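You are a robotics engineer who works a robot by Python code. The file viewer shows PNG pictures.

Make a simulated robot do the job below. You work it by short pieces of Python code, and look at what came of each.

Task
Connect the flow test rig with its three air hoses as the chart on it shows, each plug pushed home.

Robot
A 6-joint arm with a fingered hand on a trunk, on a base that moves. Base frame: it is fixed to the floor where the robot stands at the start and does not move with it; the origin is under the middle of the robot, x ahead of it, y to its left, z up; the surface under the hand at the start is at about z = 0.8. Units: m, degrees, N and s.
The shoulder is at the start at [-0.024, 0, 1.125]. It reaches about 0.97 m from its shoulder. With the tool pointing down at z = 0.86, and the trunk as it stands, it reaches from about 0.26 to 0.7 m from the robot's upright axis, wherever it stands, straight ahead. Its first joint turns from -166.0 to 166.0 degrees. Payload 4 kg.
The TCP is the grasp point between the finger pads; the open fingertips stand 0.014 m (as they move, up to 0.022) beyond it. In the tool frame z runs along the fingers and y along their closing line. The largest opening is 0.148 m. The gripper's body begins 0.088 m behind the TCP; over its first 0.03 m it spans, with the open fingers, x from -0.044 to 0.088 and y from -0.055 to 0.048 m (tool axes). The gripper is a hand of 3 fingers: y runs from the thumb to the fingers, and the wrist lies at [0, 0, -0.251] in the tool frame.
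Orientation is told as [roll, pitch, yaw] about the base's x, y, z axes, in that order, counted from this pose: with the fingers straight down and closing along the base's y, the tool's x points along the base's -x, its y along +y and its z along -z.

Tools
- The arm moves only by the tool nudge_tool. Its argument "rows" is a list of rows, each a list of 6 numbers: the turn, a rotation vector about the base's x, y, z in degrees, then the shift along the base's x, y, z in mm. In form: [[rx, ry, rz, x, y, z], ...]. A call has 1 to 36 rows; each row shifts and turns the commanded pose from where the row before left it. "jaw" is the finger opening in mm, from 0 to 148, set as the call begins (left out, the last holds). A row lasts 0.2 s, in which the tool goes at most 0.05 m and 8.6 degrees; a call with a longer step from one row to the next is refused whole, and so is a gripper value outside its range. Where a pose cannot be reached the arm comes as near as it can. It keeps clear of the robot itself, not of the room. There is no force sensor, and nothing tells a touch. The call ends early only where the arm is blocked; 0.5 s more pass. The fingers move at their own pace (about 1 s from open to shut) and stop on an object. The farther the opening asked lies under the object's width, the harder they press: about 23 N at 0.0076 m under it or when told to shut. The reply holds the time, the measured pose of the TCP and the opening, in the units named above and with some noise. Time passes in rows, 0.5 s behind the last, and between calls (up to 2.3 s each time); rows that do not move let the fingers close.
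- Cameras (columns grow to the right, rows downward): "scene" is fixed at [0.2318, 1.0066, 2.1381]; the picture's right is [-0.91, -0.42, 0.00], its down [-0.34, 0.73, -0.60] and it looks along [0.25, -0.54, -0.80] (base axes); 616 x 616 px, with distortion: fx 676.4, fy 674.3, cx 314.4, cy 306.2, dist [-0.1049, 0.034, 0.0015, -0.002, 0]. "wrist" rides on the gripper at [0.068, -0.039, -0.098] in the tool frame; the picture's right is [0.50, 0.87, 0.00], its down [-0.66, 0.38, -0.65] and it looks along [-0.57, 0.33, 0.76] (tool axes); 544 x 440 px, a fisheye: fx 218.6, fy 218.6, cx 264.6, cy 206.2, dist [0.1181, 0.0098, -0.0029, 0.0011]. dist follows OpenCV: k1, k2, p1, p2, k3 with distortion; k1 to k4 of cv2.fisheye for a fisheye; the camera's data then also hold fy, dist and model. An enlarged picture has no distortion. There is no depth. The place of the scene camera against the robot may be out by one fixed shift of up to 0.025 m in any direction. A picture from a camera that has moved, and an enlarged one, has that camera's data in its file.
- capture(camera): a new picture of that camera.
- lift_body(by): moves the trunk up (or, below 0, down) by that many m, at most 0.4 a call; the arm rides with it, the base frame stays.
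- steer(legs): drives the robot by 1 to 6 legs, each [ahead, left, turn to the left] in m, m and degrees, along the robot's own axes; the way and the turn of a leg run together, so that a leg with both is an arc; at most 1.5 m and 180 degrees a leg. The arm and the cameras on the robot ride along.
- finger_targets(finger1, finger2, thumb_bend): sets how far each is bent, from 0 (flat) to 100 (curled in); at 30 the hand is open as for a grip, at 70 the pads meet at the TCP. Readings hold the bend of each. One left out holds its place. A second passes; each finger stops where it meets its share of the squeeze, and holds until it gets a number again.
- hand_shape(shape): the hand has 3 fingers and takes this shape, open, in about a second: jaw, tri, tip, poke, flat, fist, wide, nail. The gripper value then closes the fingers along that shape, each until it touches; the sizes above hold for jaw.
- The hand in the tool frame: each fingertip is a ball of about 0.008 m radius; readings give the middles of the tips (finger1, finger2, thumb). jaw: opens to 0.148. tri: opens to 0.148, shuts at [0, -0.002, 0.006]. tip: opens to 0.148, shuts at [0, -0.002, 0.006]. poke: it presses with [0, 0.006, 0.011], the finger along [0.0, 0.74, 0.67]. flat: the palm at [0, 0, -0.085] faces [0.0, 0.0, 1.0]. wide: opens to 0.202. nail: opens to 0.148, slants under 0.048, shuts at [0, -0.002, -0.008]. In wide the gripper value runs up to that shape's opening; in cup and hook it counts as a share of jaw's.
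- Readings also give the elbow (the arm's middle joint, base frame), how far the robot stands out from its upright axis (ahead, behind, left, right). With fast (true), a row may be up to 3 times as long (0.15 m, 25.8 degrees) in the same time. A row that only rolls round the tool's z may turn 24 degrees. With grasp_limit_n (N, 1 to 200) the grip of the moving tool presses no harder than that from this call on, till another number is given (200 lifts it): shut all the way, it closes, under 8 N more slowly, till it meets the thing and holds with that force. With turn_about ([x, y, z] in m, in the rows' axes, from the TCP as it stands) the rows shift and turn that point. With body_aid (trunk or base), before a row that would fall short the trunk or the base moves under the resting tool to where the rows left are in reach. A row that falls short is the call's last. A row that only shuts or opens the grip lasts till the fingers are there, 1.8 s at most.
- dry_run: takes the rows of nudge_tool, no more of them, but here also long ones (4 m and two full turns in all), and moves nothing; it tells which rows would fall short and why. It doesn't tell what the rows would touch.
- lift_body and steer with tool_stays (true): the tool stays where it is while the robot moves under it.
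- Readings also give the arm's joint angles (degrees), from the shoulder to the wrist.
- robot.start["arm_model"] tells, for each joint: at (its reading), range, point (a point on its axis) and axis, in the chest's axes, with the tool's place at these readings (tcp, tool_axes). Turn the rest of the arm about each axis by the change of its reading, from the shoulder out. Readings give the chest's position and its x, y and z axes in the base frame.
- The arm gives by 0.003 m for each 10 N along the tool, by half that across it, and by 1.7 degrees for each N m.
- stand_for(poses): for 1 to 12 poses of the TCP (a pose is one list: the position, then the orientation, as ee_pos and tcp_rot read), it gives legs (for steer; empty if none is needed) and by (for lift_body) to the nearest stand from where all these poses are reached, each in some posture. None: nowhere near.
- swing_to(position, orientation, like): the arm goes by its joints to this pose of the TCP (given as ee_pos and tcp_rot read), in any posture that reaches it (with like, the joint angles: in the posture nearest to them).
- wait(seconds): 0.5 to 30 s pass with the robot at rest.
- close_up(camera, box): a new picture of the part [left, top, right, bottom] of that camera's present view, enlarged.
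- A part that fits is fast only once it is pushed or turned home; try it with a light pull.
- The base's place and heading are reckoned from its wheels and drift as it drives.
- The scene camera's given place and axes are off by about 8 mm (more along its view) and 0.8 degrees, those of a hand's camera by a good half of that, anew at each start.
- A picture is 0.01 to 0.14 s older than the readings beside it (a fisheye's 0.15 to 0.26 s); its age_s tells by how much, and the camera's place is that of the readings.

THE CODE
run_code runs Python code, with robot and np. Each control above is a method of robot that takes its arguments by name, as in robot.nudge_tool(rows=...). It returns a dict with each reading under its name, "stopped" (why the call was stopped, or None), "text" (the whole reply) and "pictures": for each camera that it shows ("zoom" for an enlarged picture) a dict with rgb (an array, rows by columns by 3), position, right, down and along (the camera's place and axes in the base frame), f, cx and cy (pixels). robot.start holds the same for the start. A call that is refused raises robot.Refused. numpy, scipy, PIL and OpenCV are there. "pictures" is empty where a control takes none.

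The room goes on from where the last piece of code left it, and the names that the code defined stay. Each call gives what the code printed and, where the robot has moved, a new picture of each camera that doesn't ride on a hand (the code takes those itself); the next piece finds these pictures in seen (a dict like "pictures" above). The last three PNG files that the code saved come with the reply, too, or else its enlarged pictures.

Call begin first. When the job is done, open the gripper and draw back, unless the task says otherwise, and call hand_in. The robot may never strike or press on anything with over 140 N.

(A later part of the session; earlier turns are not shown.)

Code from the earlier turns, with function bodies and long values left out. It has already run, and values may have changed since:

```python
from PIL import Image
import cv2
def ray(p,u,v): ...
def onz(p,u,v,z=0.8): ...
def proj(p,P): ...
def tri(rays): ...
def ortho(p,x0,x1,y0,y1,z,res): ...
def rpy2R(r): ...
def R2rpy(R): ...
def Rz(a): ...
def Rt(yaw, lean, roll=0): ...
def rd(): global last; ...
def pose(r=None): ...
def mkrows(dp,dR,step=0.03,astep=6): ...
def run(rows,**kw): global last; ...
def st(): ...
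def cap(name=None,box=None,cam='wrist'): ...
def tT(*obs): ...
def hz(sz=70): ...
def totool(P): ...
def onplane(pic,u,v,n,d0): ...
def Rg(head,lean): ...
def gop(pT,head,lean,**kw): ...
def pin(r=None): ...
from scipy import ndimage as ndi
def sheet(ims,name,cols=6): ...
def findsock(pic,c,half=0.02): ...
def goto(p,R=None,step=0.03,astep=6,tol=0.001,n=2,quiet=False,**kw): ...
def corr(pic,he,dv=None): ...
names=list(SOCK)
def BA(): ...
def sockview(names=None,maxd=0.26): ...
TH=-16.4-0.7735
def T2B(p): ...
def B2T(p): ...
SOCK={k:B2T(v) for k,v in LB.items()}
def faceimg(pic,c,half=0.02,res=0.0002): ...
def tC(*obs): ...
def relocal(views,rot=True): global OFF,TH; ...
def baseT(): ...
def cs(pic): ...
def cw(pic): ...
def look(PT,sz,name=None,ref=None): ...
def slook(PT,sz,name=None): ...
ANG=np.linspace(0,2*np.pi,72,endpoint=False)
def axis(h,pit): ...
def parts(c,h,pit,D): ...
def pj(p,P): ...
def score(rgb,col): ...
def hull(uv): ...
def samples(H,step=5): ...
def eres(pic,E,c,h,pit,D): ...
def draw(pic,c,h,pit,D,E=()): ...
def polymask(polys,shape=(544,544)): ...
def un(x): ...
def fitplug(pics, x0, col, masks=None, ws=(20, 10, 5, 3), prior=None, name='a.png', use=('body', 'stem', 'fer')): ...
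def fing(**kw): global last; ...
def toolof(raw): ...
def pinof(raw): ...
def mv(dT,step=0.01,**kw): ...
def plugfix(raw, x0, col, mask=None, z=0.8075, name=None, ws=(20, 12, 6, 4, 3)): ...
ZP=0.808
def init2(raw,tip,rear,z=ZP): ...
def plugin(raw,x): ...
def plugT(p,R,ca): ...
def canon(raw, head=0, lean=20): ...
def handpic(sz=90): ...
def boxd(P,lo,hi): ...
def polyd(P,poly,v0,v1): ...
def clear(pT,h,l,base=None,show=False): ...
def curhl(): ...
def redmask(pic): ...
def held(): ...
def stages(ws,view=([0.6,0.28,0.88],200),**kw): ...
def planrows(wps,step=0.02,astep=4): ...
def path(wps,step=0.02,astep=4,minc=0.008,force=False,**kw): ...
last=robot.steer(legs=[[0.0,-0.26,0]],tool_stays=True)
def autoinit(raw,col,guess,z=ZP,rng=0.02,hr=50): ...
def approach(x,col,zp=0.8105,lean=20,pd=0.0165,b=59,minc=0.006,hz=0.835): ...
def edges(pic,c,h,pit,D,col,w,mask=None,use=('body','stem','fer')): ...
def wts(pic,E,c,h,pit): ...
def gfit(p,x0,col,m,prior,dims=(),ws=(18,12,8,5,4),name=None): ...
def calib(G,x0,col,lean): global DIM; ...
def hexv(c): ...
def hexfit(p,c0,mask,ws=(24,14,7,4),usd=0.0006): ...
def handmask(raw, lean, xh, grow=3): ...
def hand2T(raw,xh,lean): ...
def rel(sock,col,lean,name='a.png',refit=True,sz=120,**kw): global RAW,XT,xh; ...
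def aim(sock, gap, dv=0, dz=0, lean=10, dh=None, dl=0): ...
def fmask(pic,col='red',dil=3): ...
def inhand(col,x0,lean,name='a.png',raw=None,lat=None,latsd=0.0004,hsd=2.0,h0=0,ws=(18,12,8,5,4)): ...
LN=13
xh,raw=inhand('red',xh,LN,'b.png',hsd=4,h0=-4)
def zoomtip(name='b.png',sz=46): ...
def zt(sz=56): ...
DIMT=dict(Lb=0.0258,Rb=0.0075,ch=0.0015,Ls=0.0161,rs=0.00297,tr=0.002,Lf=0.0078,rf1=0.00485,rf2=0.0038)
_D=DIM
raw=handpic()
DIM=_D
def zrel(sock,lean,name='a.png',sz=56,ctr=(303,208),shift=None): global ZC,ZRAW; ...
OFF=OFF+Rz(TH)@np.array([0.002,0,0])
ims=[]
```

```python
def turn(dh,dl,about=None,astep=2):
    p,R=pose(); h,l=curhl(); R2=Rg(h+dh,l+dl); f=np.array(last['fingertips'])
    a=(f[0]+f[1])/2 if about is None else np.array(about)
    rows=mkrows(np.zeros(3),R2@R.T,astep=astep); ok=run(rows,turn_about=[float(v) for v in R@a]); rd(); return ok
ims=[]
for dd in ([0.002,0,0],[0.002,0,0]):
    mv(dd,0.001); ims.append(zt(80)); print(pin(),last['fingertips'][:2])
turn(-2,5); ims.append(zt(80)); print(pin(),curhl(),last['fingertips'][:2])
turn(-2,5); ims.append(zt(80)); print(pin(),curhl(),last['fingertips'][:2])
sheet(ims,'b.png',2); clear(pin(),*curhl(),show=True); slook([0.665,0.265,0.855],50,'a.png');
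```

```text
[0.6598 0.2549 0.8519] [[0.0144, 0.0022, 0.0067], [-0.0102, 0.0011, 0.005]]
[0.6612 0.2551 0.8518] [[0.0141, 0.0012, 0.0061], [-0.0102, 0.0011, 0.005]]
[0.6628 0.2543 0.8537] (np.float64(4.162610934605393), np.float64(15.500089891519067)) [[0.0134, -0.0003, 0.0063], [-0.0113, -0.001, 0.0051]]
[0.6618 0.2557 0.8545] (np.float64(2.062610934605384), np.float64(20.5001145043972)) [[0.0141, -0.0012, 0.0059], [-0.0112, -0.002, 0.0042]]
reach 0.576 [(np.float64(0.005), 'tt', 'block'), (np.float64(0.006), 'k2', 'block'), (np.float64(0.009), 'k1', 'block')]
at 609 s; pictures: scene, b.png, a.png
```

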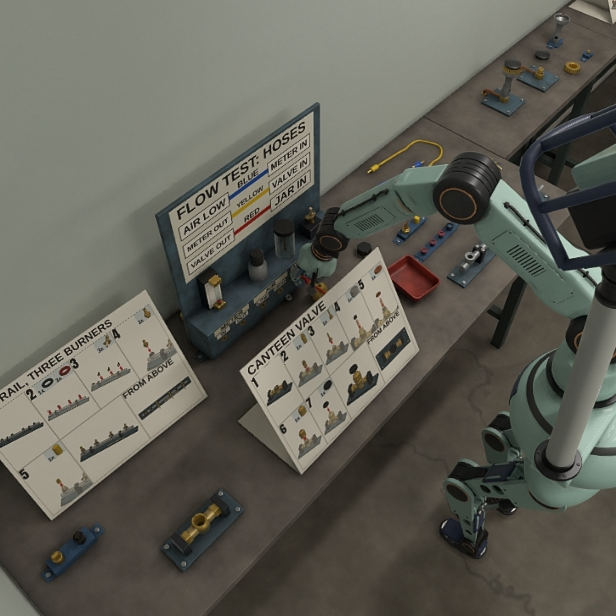

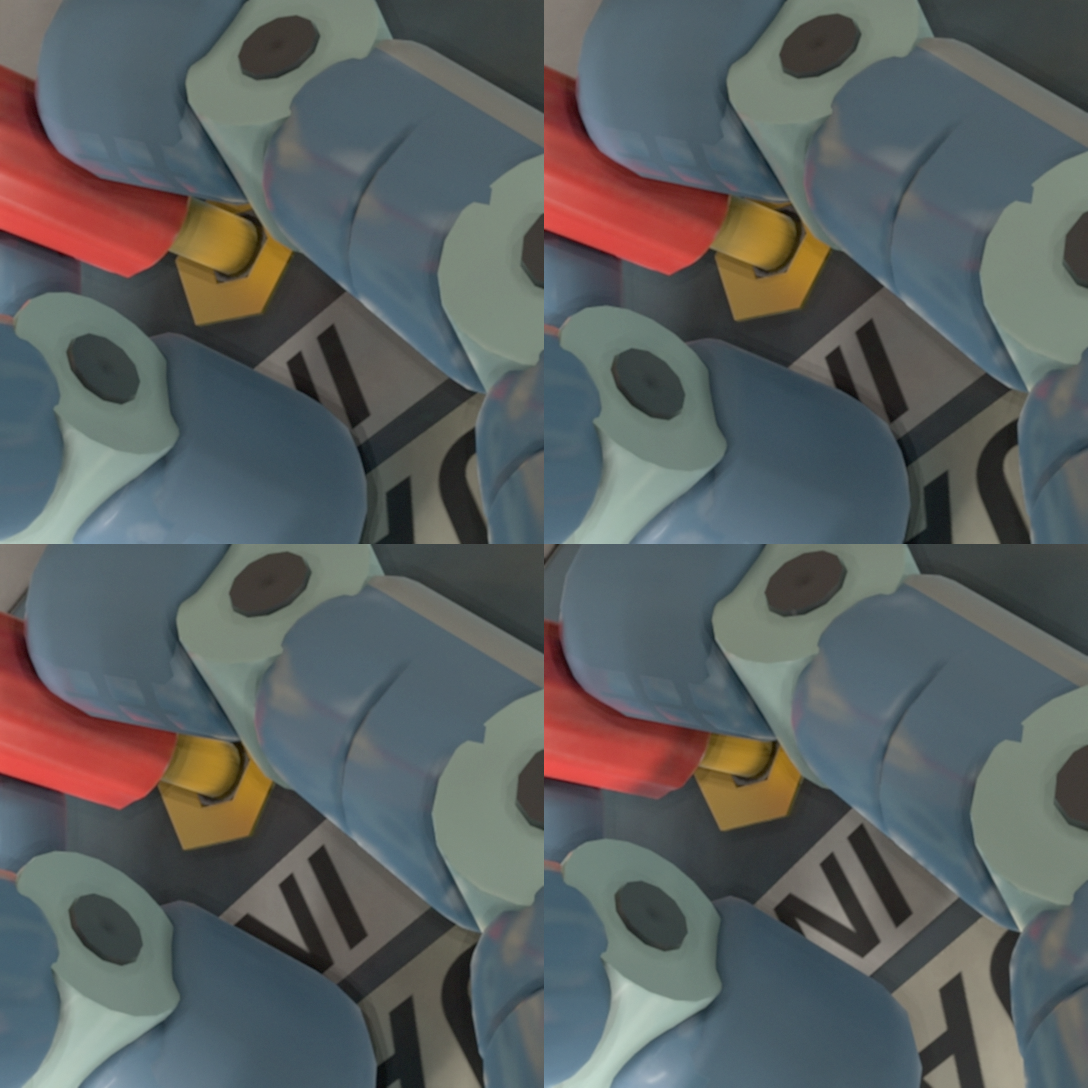

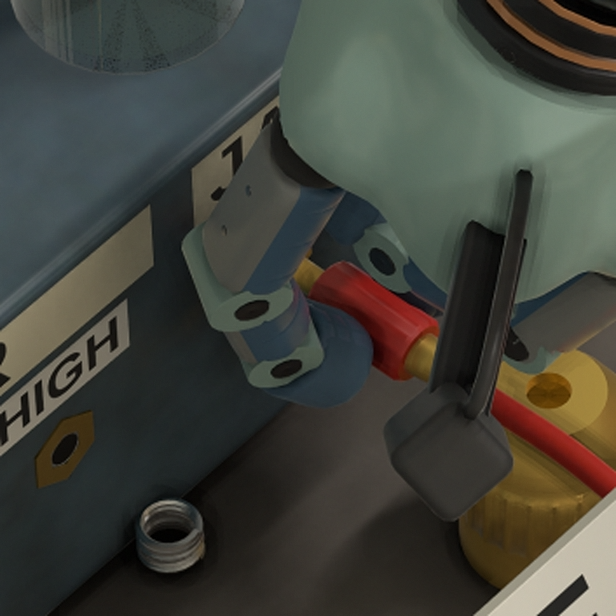

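```python
DIM=dict(DIMT)
def sockfit(sock,col,lean,gap0=0.01,name='a.png',scene=True,m=None):
    # plug with its stem through the hole: unknown gap, heading, pitch
    raw=handpic(100); p=cw(raw); hm=handmask(raw,lean,None,4)
    pm=np.zeros(hm.shape,np.uint8)
    for v in parts(SOCK[sock]-[gap0,0,0],0,0,{k:v*1.25 for k,v in DIM.items()}).values(): cv2.fillConvexPoly(pm,hull(pj(p,v)).astype(np.int32),1)
    c,E=hexfit(p,SOCK[sock],(hm&fmask(raw,col))|(pm>0))
    if c is None: c=SOCK[sock]; print('no hex')
    def prior(x):
        a=axis(x[3],x[4]); q=x[:3]+a*(c[0]-x[0])/a[0]; return [(q[1]-c[1])/0.0003,(q[2]-c[2])/0.0003,x[3]/4,x[4]/4]
    x,im,n,pr=gfit(p,[*(c-[gap0,0,0]),0,0],col,hm&fmask(raw,col),prior,ws=(24,16,10,6,4))
    cv2.polylines(im,[np.round(pj(p,hexv(c))*16).astype(np.int32)],True,(0,255,0),1,cv2.LINE_AA,4)
    print('gap mm',round((c[0]-x[0])*1000,1),'h,p',x[3:5].round(1),n,pr.round(1),'hex',((c-SOCK[sock])*1000).round(1),len(E))
    ims=[im]
    if scene:
        Z=slook(SOCK[sock]+[-0.015,0.015,0.005],50); pz=cs(Z); nb=names[names.index(sock)-1] if sock!='MI' else 'MO'
        cn,_=hexfit(pz,SOCK[nb],None); o=0 if cn is None else cn-SOCK[nb]
        b=draw(pz,x[:3]-c+SOCK[sock]+o,x[3],x[4],DIM); ims.append(cv2.resize(b,(544,544)))
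    Image.fromarray(np.hstack(ims)).save(name); return x,c
x,c=sockfit('JI','red',20,0.011)
```

```text
gap mm 10.9 h,p [1.4 1.1] {'body': 65, 'stem': 10, 'fer': 43} [ 0.3 -0.7  0.4  0.3] hex [-0.1 -0.4 -0.6] 27
at 609 s; pictures: a.png
```

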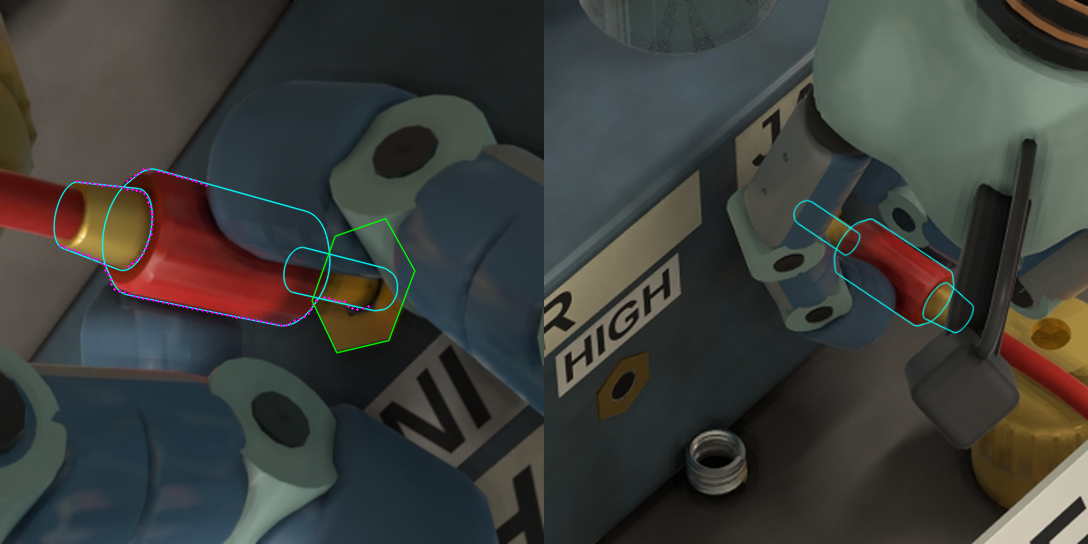

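```python
for i in range(2):
    mv([0.002,0,0],0.001); print(pin(),last['fingertips'])
    x,c=sockfit('JI','red',20,c[0]-x[0]-0.001,name='ab'[i]+'.png')
```

```text
[0.6633 0.2555 0.8529] [[0.0138, -0.001, 0.0055], [-0.0115, -0.0015, 0.0041], [-0.0002, 0.0243, -0.03]]
gap mm 10.8 h,p [1.2 2.1] {'body': 65, 'stem': 10, 'fer': 39} [ 0.4 -0.7  0.3  0.5] hex [-0.1 -0.7 -0.5] 26
[0.6649 0.2558 0.854 ] [[0.0138, -0.001, 0.0055], [-0.0115, -0.0015, 0.0041], [-0.0002, 0.0243, -0.03]]
gap mm 10.9 h,p [1.5 2.1] {'body': 62, 'stem': 10, 'fer': 43} [ 0.5 -0.6  0.4  0.5] hex [-0.1 -0.6 -0.7] 25
at 612 s; pictures: scene, a.png, b.png
```

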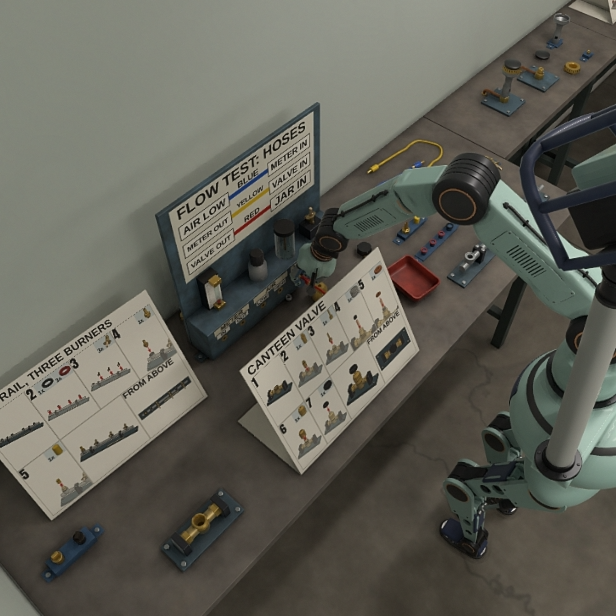

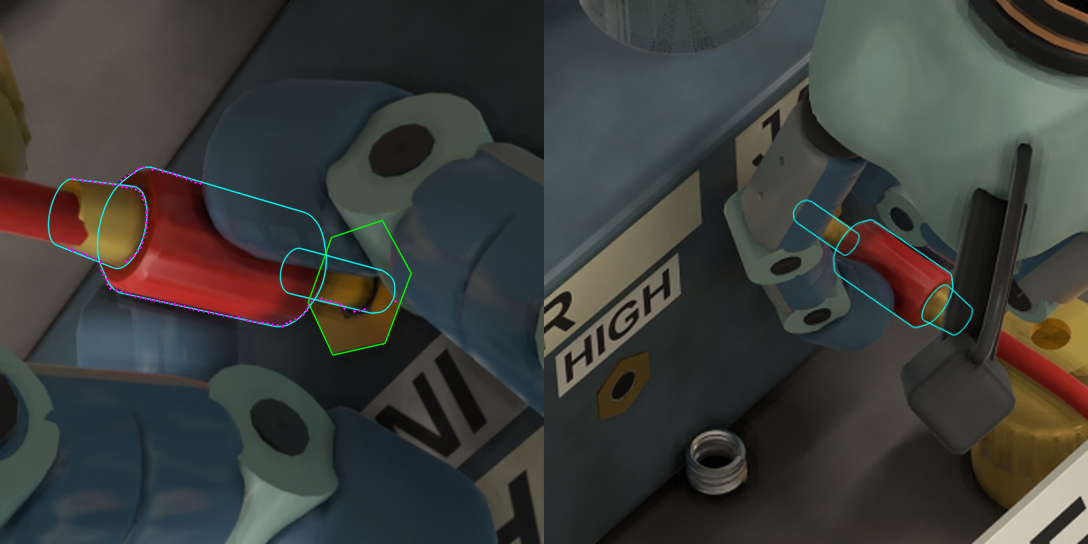

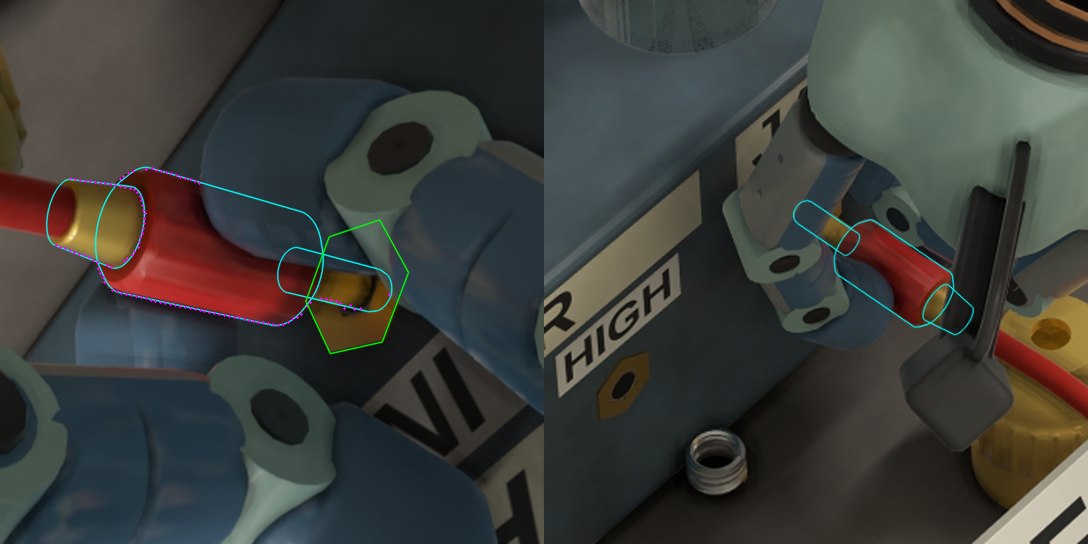

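```python
print(last['tcp_rot'],curhl())
ims=[]
for i in range(4):
    mv([-0.002,0,0],0.001); print(pin(),np.round(curhl(),1),last['fingertips'][:2])
    x,c=sockfit('JI','red',20,c[0]-x[0],name='a.png',scene=False); ims.append(np.array(Image.open('a.png')))
sheet(ims,'a.png',2)
```

```text
[20.6, -0.2, -105.2] (np.float64(2.062610934605386), np.float64(20.600114963495233))
[0.6639 0.2539 0.8541] [ 2.1 20.6] [[0.0138, -0.001, 0.0055], [-0.0115, -0.0015, 0.0041]]
gap mm 11.0 h,p [1.  0.9] {'body': 64, 'stem': 10, 'fer': 44} [ 0.3 -0.5  0.2  0.2] hex [-0.1 -0.6 -0.7] 26
[0.6616 0.257  0.8542] [ 2.2 20.6] [[0.0136, -0.0001, 0.006], [-0.0115, -0.0015, 0.0041]]
gap mm 10.7 h,p [-0.5  1.3] {'body': 64, 'stem': 10, 'fer': 40} [ 0.5 -1.2 -0.1  0.3] hex [-0.1 -0.2  0.6] 29
[0.6605 0.2562 0.854 ] [ 2.2 20.7] [[0.0136, -0.0001, 0.006], [-0.0097, -0.0003, 0.0035]]
gap mm 11.1 h,p [0.6 2.9] {'body': 61, 'stem': 8, 'fer': 43} [ 0.6 -1.4  0.1  0.7] hex [-0.1  0.6  1.2] 32
[0.6585 0.2549 0.8541] [ 2.1 20.8] [[0.0136, -0.0001, 0.006], [-0.0102, -0.0019, 0.0034]]
gap mm 15.0 h,p [-1.8  2.4] {'body': 62, 'stem': 18, 'fer': 41} [-2.5  1.3 -0.4  0.6] hex [-0.1 -0.1  1.2] 32
at 617 s; pictures: scene, a.png
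```

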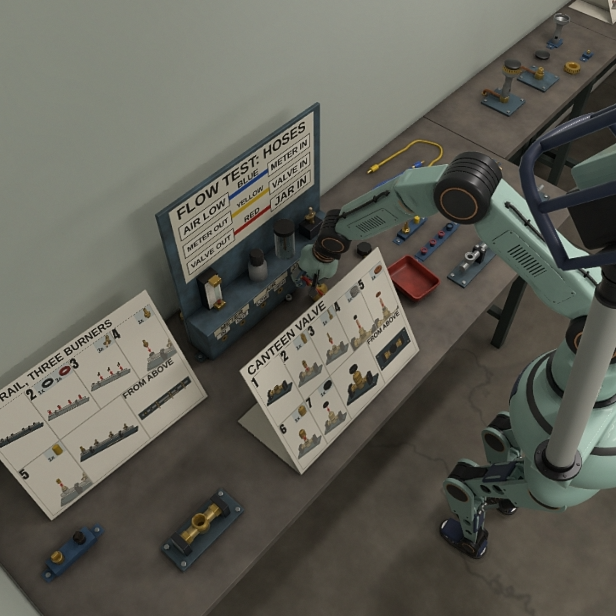

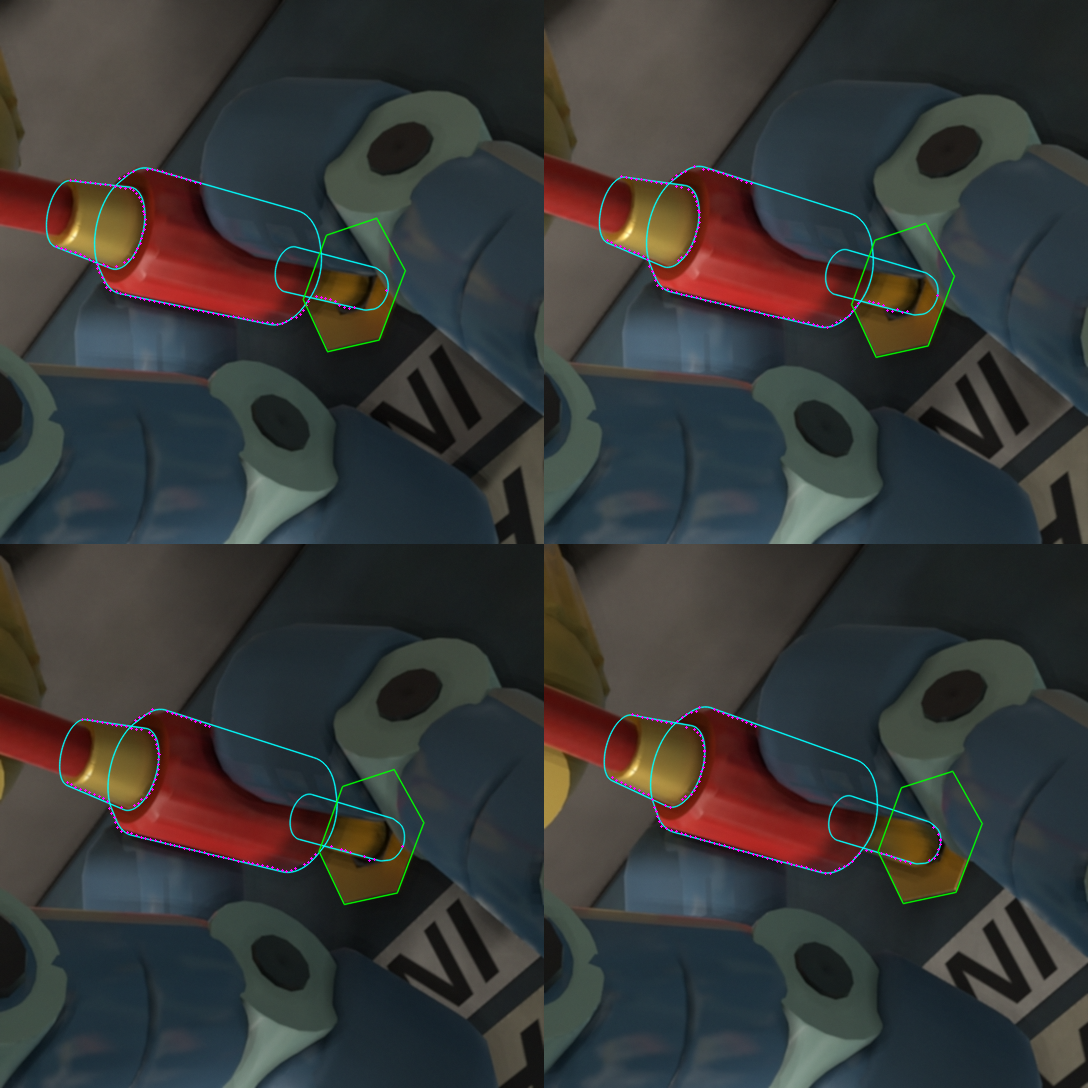

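```python
LN=20; mv([-0.003,0,0],0.001)
xh,raw=inhand('red',[0.006,0,-0.003,-2,0],LN,'b.png',hsd=3,h0=-2,ws=(30,20,12,8,5,4)); print(last['fingertips'])
_=zrel('JI',LN,ctr=(298,205))
```

```text
inhand c [ 5.9 -1.2 -3.3] h,p [-11.9   1.9] tip [21.7 -4.5 -2.7] {'body': 41, 'stem': 5, 'fer': 19} pri [ 0.4 -3.3]
[[0.0129, 0.0011, 0.0058], [-0.0112, -0.0028, 0.0039], [0.0002, 0.0236, -0.0296]]
hole-tip [-0.3  6.4  0. ] if touching [ 6.3 -0.2] px tip [252. 276.] hole [301. 222.] nE 31 hex-model [0.1 0.6 1.4] J [[8.9, 8.3, 5.2], [2.2, -8.5, 9.6]]
at 619 s; pictures: scene, b.png, a.png
```

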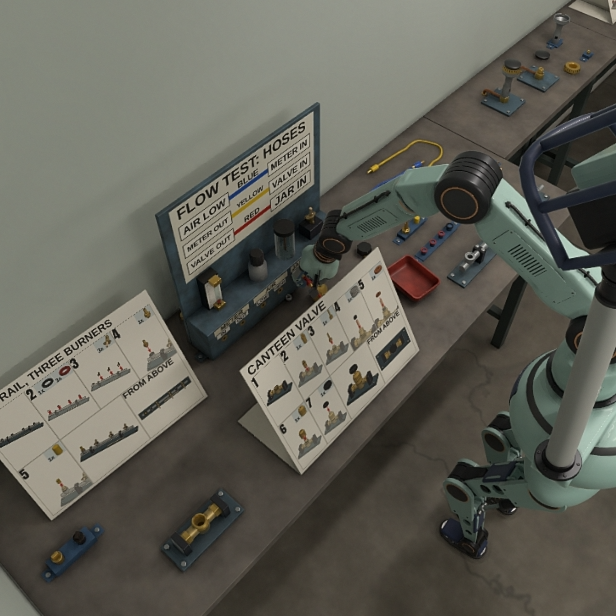

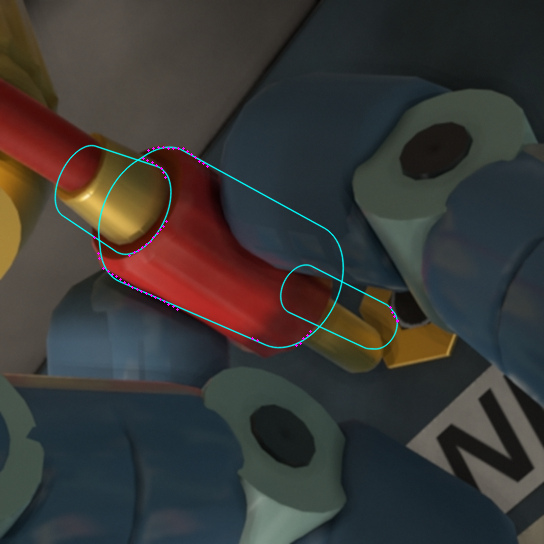

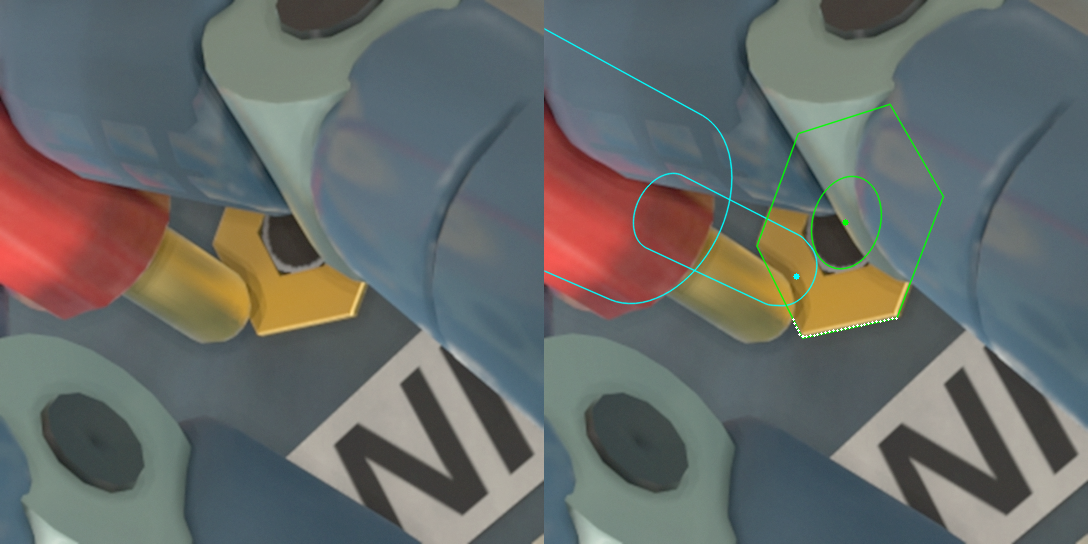

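```python
mv([-0.003,0,0.004],0.002)
path([[0.648,0.255,0.876,5,18],[0.64,0.185,0.872,12,14],[0.637,0.18,0.83,12,14]],step=0.008,minc=0.003)
gop([0.637,0.18,0.8125],12,14,step=0.004); ims=[handpic()['rgb']]
fing(finger1=60,finger2=60); mv([0,0,0.02],0.005); fing(thumb_bend=100)
path([[0.61,0.10,0.88,0,10]],minc=0.005)
K=cap('b.png'); G=look([0.60,0.11,0.808],200,'a.png')
```

```text
path rows 18 min clear (np.float64(0.015), 'k2', 'block') [ 0.6514  0.2544  0.8633  3.0417 19.8667] max reach 0.573
at [0.6357 0.1811 0.8304] [11.8 13.8] [-4.4, 44.9, 0.0, 88.8, 2.7, 25.0, -9.5] [[0.0128, 0.0046, 0.0074], [-0.01, -0.0052, 0.0031]]
fing [60.0, 60.0, 93.0] [[0.0224, 0.0134, 0.0055], [-0.0224, 0.013, 0.0047]] None
fing [60.0, 60.0, 99.0] [[0.0224, 0.0134, 0.0055], [-0.0224, 0.013, 0.0047]] None
path rows 5 min clear (np.float64(0.026), 'k2', 'block') [ 0.6298  0.1643  0.8417  9.4101 13.04  ] max reach 0.564
at [0.6115 0.0998 0.8803] [-0.  10.1] [2.5, 37.9, 0.0, 92.1, 1.5, 32.3, -3.3] [[0.0224, 0.0134, 0.0055], [-0.0224, 0.013, 0.0047]]
at 633 s; pictures: scene, b.png, a.png
```

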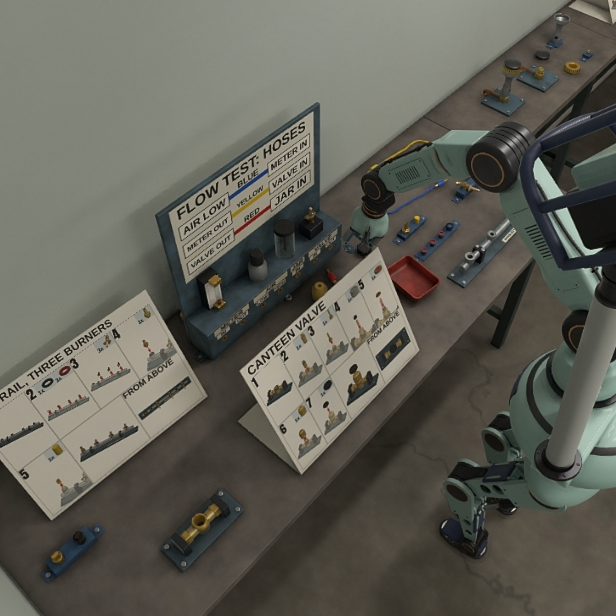

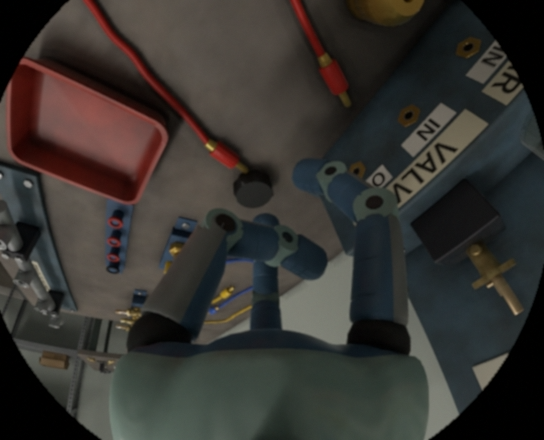

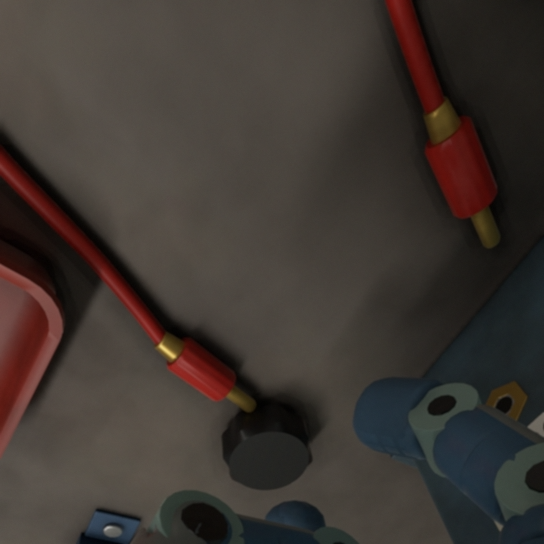

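```python
DIM=dict(DIMT)
xA=plugfix(G,init2(G,(250,406),(163,342)),'red',fmask(G),ZP,ws=(8,5,3))
xB=plugfix(G,init2(G,(490,242),(438,107)),'red',fmask(G),ZP,ws=(8,5,3))
fing(finger1=68,finger2=68); raw=cap(None,[230,140,370,280]); ims=[]
for l in (0,6,12):
    p=cw(canon(raw,0,l)); ims.append(draw(p,np.array([0.025,0,-0.002]),0,0,DIM))
sheet(ims,'a.png',3)
```

```text
len 0.04561474574062881
plug [0.5977 0.0711 0.808 ] -16.537247284529702 n 55 med 0.5119082384267983 mean 0.16394888552086917
len 0.04856119427065484
plug [0.6418 0.1736 0.808 ] -22.25926167886997 n 65 med 0.6710941827343504 mean -0.15809649917071647
fing [68.0, 68.0, 99.0] [[0.0102, 0.0067, 0.0057], [-0.0111, 0.0061, 0.0061]] None
at 634 s; pictures: scene, a.png
```

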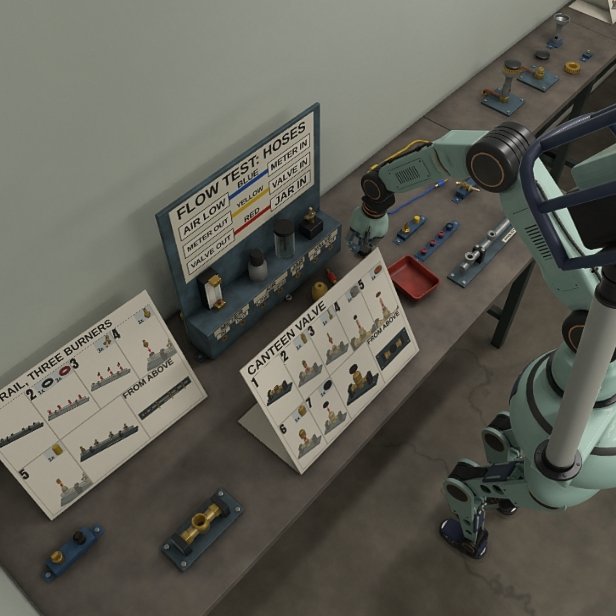

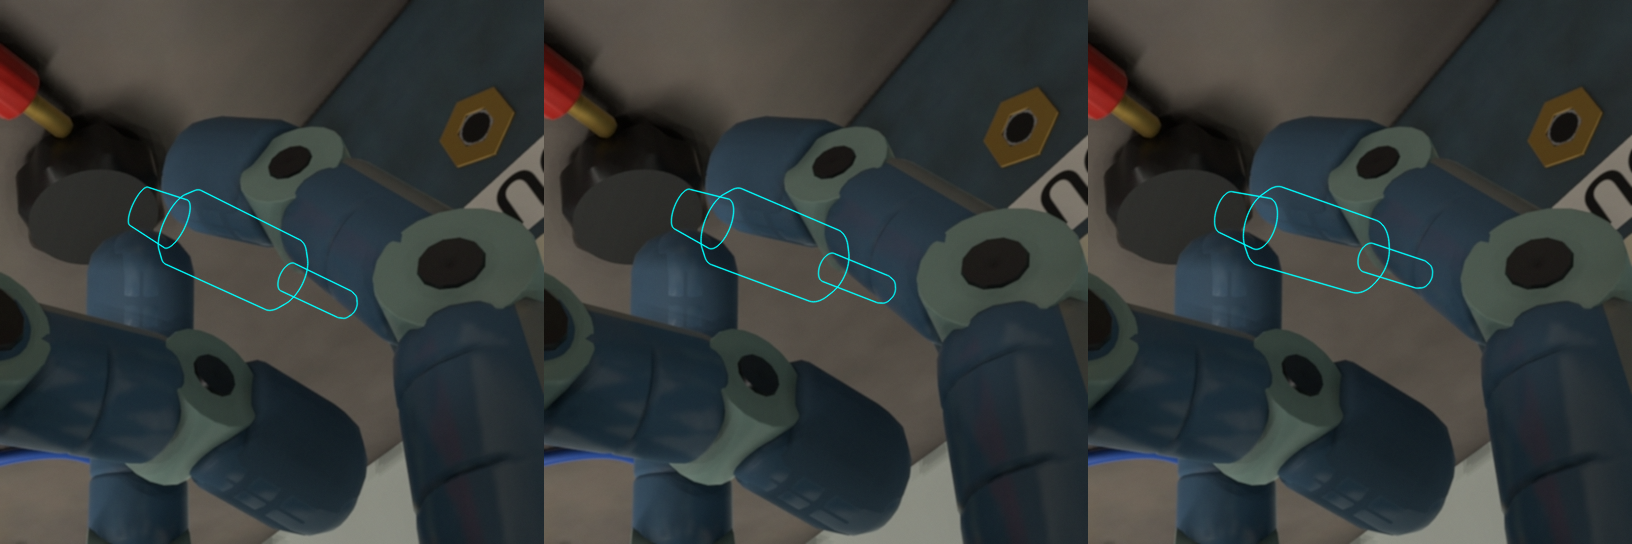

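```python
def handpic(sz=100,c=(290,203)):
    return cap(None,[c[0]-sz/2,c[1]-sz/2,c[0]+sz/2,c[1]+sz/2])
LN=0
x1,G=approach(xA,'red',lean=LN,pd=0.0285,b=61,zp=0.8105,hz=0.85)
if x1 is not None:
    ims=[G['rgb']]
    for b in (66,68,69.5):
        fing(finger1=b,finger2=b); ims.append(handpic()['rgb'])
    mv([0,0,0.006],0.002); ims.append(handpic()['rgb']); print(last['fingertips'])
    mv([0,0,0.02],0.004); ims.append(handpic()['rgb']); print(last['fingertips'])
    sheet(ims,'b.png',3)
```

```text
fing [61.0, 61.0, 100.0] [[0.0211, 0.0112, 0.0066], [-0.0211, 0.013, 0.0054]] None
reach 0.564 [(np.float64(0.052), 'cam', 'easel'), (np.float64(0.068), 'palm', 'block'), (np.float64(0.07), 'k1', 'block')]
path rows 5 min clear (np.float64(0.054), 'k1', 'block') [ 0.6033  0.0957  0.8741 -3.3374  8.08  ] max reach 0.562
at [0.5723 0.0794 0.8492] [-16.1   0.1] [4.2, 41.2, 0.0, 90.4, 0.7, 40.7, 11.7] [[0.0211, 0.0112, 0.0066], [-0.0211, 0.013, 0.0054]]
plug [0.5982 0.0712 0.808 ] -16.45585006322299 n 105 med 0.5191950130344907 mean -0.11490116542427345
corr [ 0.0007  0.0018 -0.0086] dh 0.48153900217163326
pin [0.5712 0.0802 0.8092] [0.5712 0.0809 0.8109]
fing [66.0, 66.0, 100.0] [[0.0125, 0.0083, 0.0064], [-0.0141, 0.0078, 0.0059]] None
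fing [68.0, 68.0, 100.0] [[0.0106, 0.0055, 0.0062], [-0.0098, 0.0065, 0.0058]] None
fing [68.0, 69.0, 100.0] [[0.0085, 0.0038, 0.0071], [-0.0092, 0.0042, 0.0068]] None
[[0.0085, 0.0038, 0.0071], [-0.0092, 0.0042, 0.0068], [-0.0001, 0.0281, -0.0378]]
[[0.01, 0.0036, 0.0069], [-0.0087, 0.0041, 0.0062], [0.0001, 0.0283, -0.0378]]
at 649 s; pictures: scene, a.png, b.png
```

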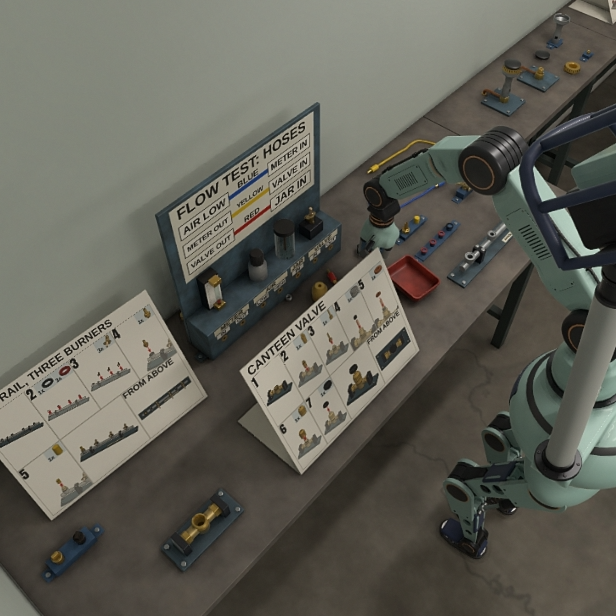

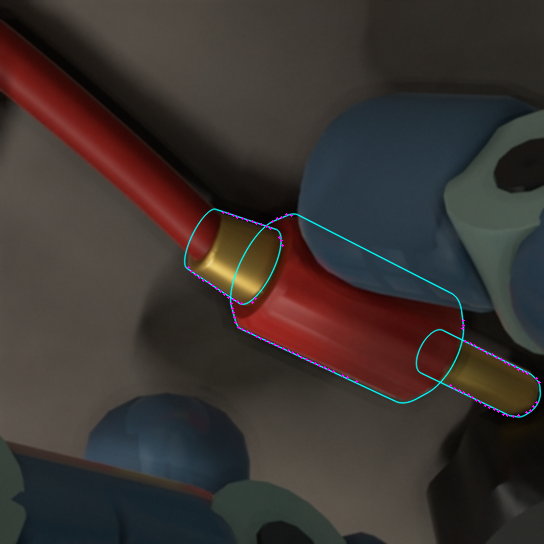

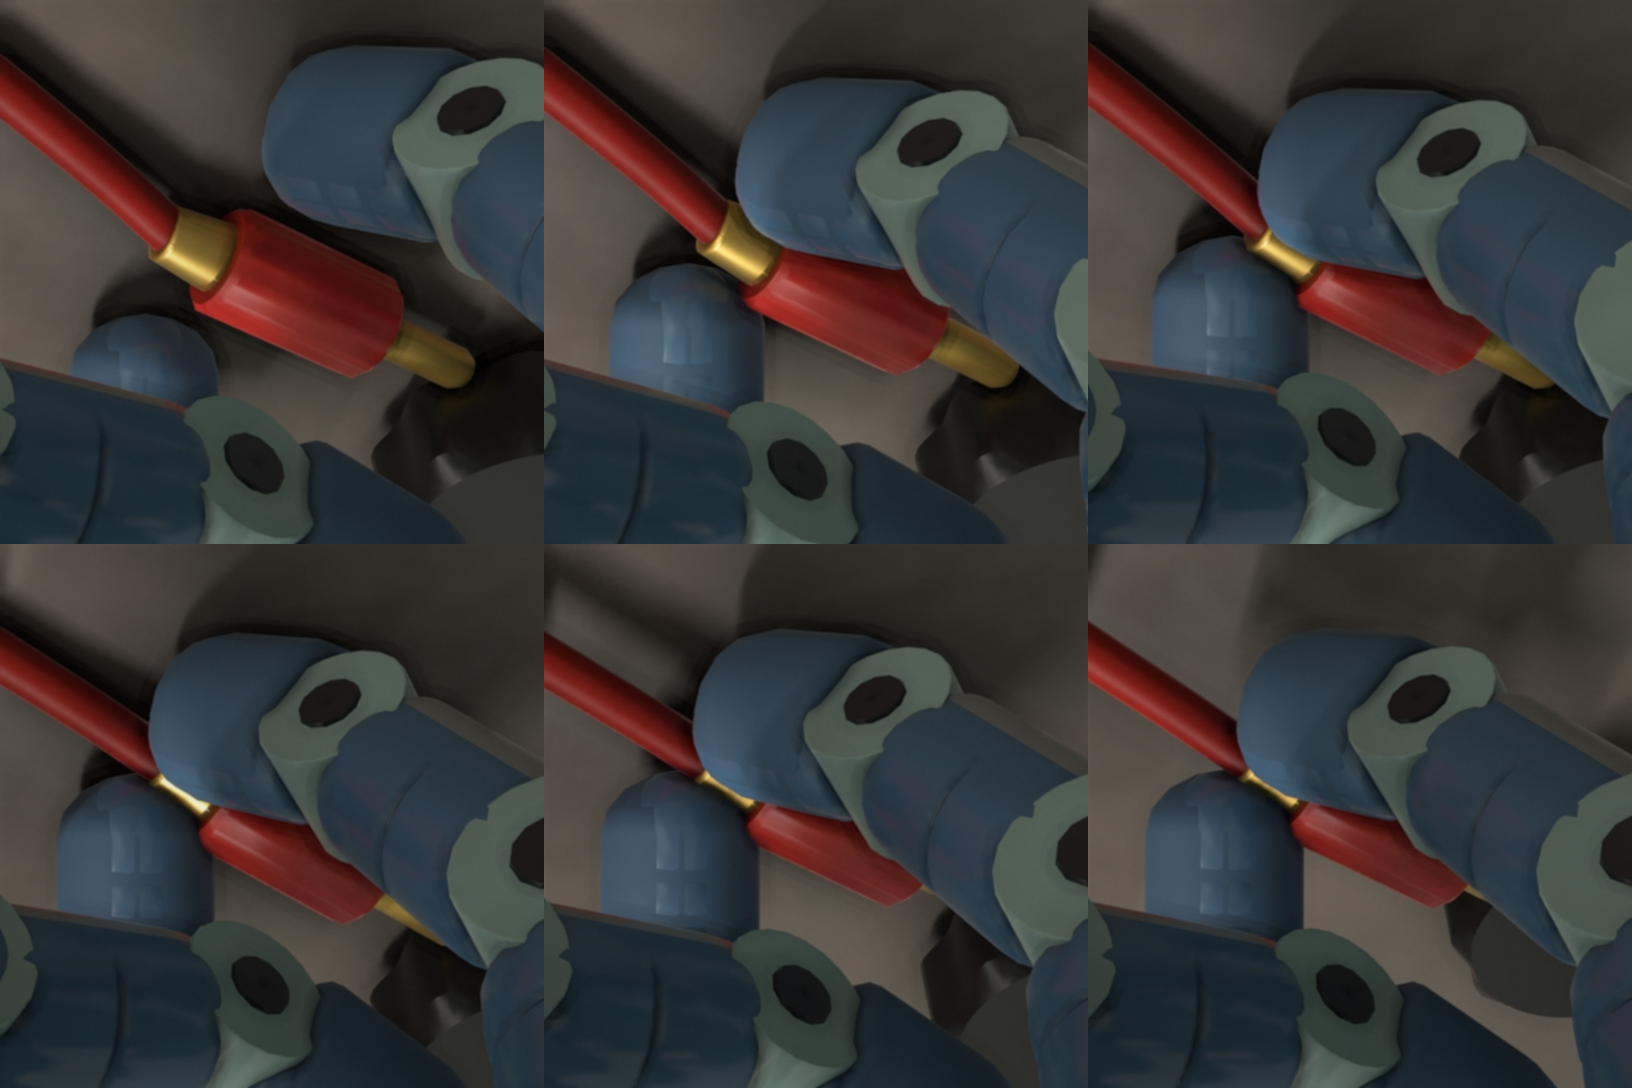

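```python
def held(): 
    f=np.array(last['fingertips']); return f[0,0]-f[1,0]>0.0165
def inhand(col,x0,lean,name='a.png',raw=None,lat=None,latsd=0.0004,hsd=2.0,h0=0,psd=100,p0=0,ws=(18,12,8,5,4),z0=None):
    raw=raw or handpic(); p=cw(canon(raw,0,lean)); f=np.array(last['fingertips'])
    if lat is None: lat=0.6*(f[0,0]+f[1,0])/2
    def prior(x):
        a=axis(x[3],x[4]); pc=x[:3]-a*(x[0]+0.004)/a[0]; return [(pc[1]-lat)/latsd,(x[3]-h0)/hsd,(x[4]-p0)/psd]+([] if z0 is None else [(pc[2]-z0)/0.001])
    m=ndi.binary_dilation(fmask(raw,col,0)&handmask(raw,lean,None,4),iterations=5)
    x,im,n,pr=gfit(p,x0,col,m,prior,ws=ws,name=name)
    tip=x[:3]+DIM['Ls']*axis(x[3],x[4]); print('inhand c',(x[:3]*1000).round(1),'h,p',x[3:5].round(1),'tip',(tip*1000).round(1),n,'pri',pr.round(1))
    return x[:5],raw
xh,raw=inhand('red',[0.026,0,-0.003,0,-3],LN,'a.png',hsd=1.0,ws=(24,16,10,6,4))
path([[0.59,0.11,0.845,-5,0],[0.622,0.128,0.84,0,0],[0.622,0.128,0.82,0,0]],step=0.006,astep=2,minc=0.004)
xh2,raw=inhand('red',xh,LN,'b.png',hsd=1.0,ws=(24,16,10,6,4)); print(last['fingertips'])
gop([0.622,0.128,0.8105],0,0,step=0.003); print(pin())
xh3,raw=inhand('red',xh2,LN,'c.png',hsd=20,psd=0.5,ws=(24,16,10,6,4)); print(last['fingertips'])
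```

```text
inhand c [27.3  0.4 -3.9] h,p [-0.   0.1] tip [43.4  0.4 -3.9] {'body': 30, 'stem': 0, 'fer': 0} pri [-0. -0.  0.]
path rows 17 min clear (np.float64(0.021), 'palm', 'block') [0.622 0.128 0.82  0.    0.   ] max reach 0.613
at [0.6205 0.1275 0.8204] [-0.2  0.1] [-0.4, 50.0, 0.0, 77.3, -0.3, 45.0, 1.1] [[0.01, 0.0036, 0.0069], [-0.0087, 0.0041, 0.0062]]
inhand c [27.   0.4 -4.8] h,p [0. 0.] tip [43.1  0.4 -4.8] {'body': 33, 'stem': 0, 'fer': 0} pri [-0.  0.  0.]
[[0.01, 0.0036, 0.0069], [-0.0087, 0.0041, 0.0062], [0.0004, 0.0281, -0.0376]]
[0.6213 0.1279 0.8101]
inhand c [27.1  0.2 -2. ] h,p [-0.3  0. ] tip [43.2  0.1 -2. ] {'body': 25, 'stem': 0, 'fer': 0} pri [ 0. -0.  0.]
[[0.0099, 0.0051, 0.0079], [-0.0087, 0.0041, 0.0062], [0.0002, 0.0287, -0.0377]]
at 656 s; pictures: scene, a.png, b.png, c.png
```

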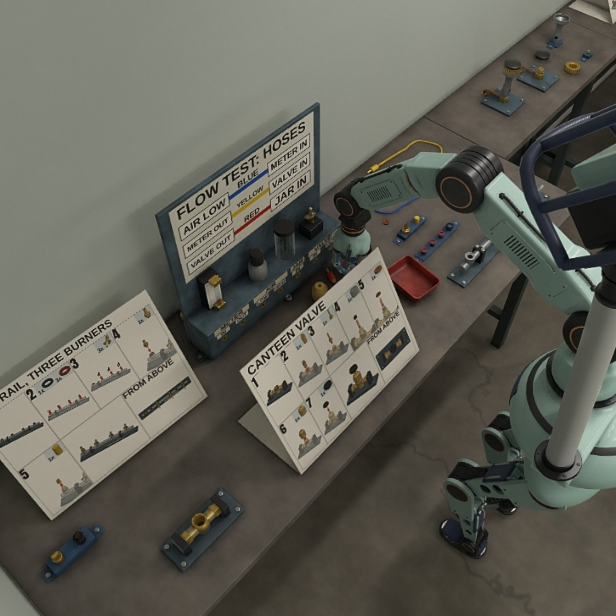

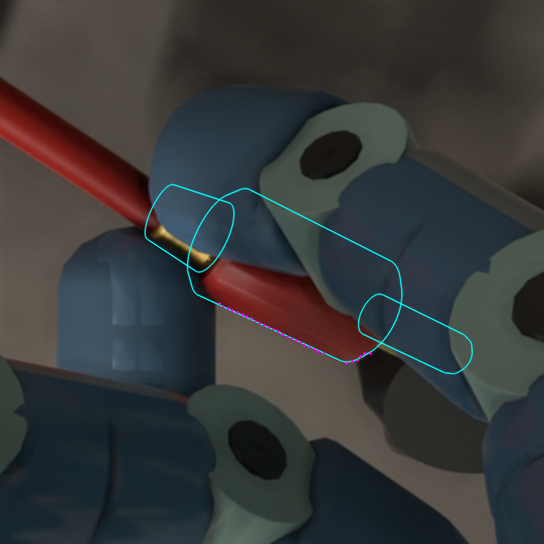

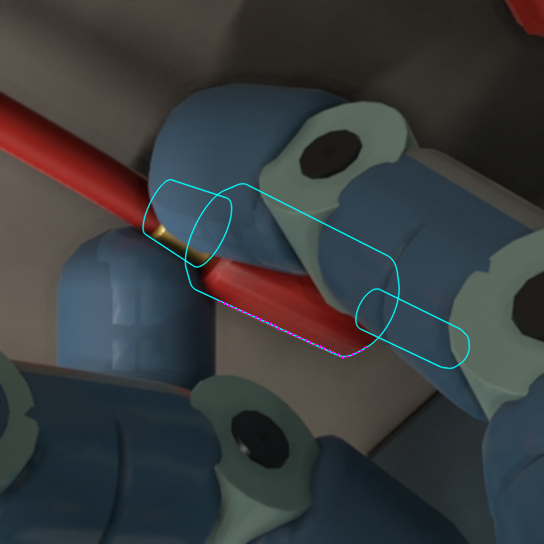

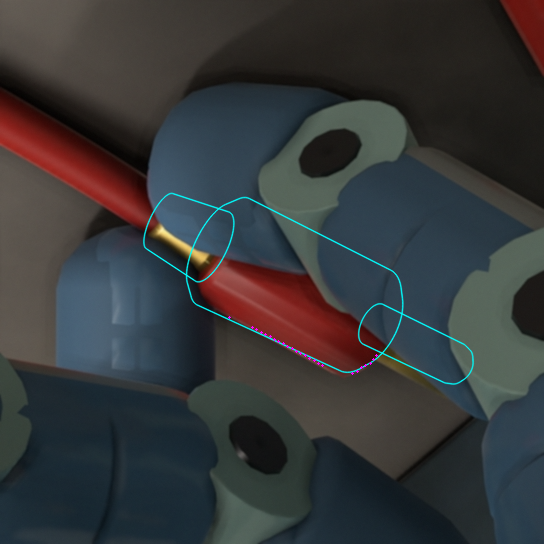

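```python
def hexnow(sock,col,lean,sz=110,c=(305,210),usd=0.0015,name=None):
    global RAW
    raw=handpic(sz,c); RAW=raw; p=cw(raw); m=handmask(raw,lean,xh,3)
    cc,E=hexfit(p,SOCK[sock],m,ws=(30,18,9,5),usd=usd); xt=hand2T(raw,xh,lean); tip=xt[:3]+DIM['Ls']*axis(xt[3],xt[4])
    b=np.clip(255*(raw['rgb']/255.)**0.75*1.1,0,255).astype(np.uint8); im=draw(dict(p,rgb=b),xt[:3],xt[3],xt[4],DIM); c2=SOCK[sock] if cc is None else cc
    cv2.polylines(im,[np.round(pj(p,hexv(c2))*16).astype(np.int32)],True,(0,255,0),1,cv2.LINE_AA,4)
    cv2.circle(im,tuple(np.round(pj(p,T2B(c2)[None])[0]).astype(int)),2,(0,255,0),-1)
    for e,n in E: cv2.circle(im,(int(e[0]),int(e[1])),1,(255,255,255),-1)
    print('hole-tip',((c2-tip)*1000).round(1),'hex-model',((c2-SOCK[sock])*1000).round(1),'nE',len(E),'pinof',pinof(raw),'pin',pin())
    if name: Image.fromarray(im).save(name)
    return c2-tip,c2,im
ims=[];cs_=[]
xh=xh2
for pT in ([0.624,0.128,0.838],[0.626,0.135,0.843],[0.628,0.14,0.846]):
    gop(pT,0,0,step=0.004); xh,_=inhand('red',xh,LN,None,hsd=1.0); d,c,im=hexnow('VO','red',LN); ims.append(im); cs_.append(c)
sheet(ims,'a.png',3)
```

```text
inhand c [27.1  0.4 -5.2] h,p [ 0. -0.] tip [43.2  0.4 -5.2] {'body': 34, 'stem': 0, 'fer': 0} pri [ 0.  0. -0.]
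hole-tip [13.4  4.8 17.2] hex-model [0. 0. 0.] nE 0 pinof [0.6227 0.1265 0.8382] pin [0.623  0.1287 0.8376]
inhand c [27.2  0.4 -5.2] h,p [ 0. -0.] tip [43.3  0.4 -5.2] {'body': 34, 'stem': 0, 'fer': 0} pri [-0.  0. -0.]
hole-tip [10.1 -5.  12.4] hex-model [0. 0. 0.] nE 7 pinof [0.6259 0.1361 0.8434] pin [0.6248 0.1356 0.8434]
inhand c [27.1  0.4 -5.2] h,p [ 0. -0.] tip [43.2  0.4 -5.2] {'body': 34, 'stem': 0, 'fer': 0} pri [-0.  0. -0.]
hole-tip [ 6.7 -9.5  7.4] hex-model [-0.9 -0.4 -0.9] nE 31 pinof [0.6284 0.1402 0.8472] pin [0.6279 0.1399 0.849 ]
at 664 s; pictures: scene, a.png
```

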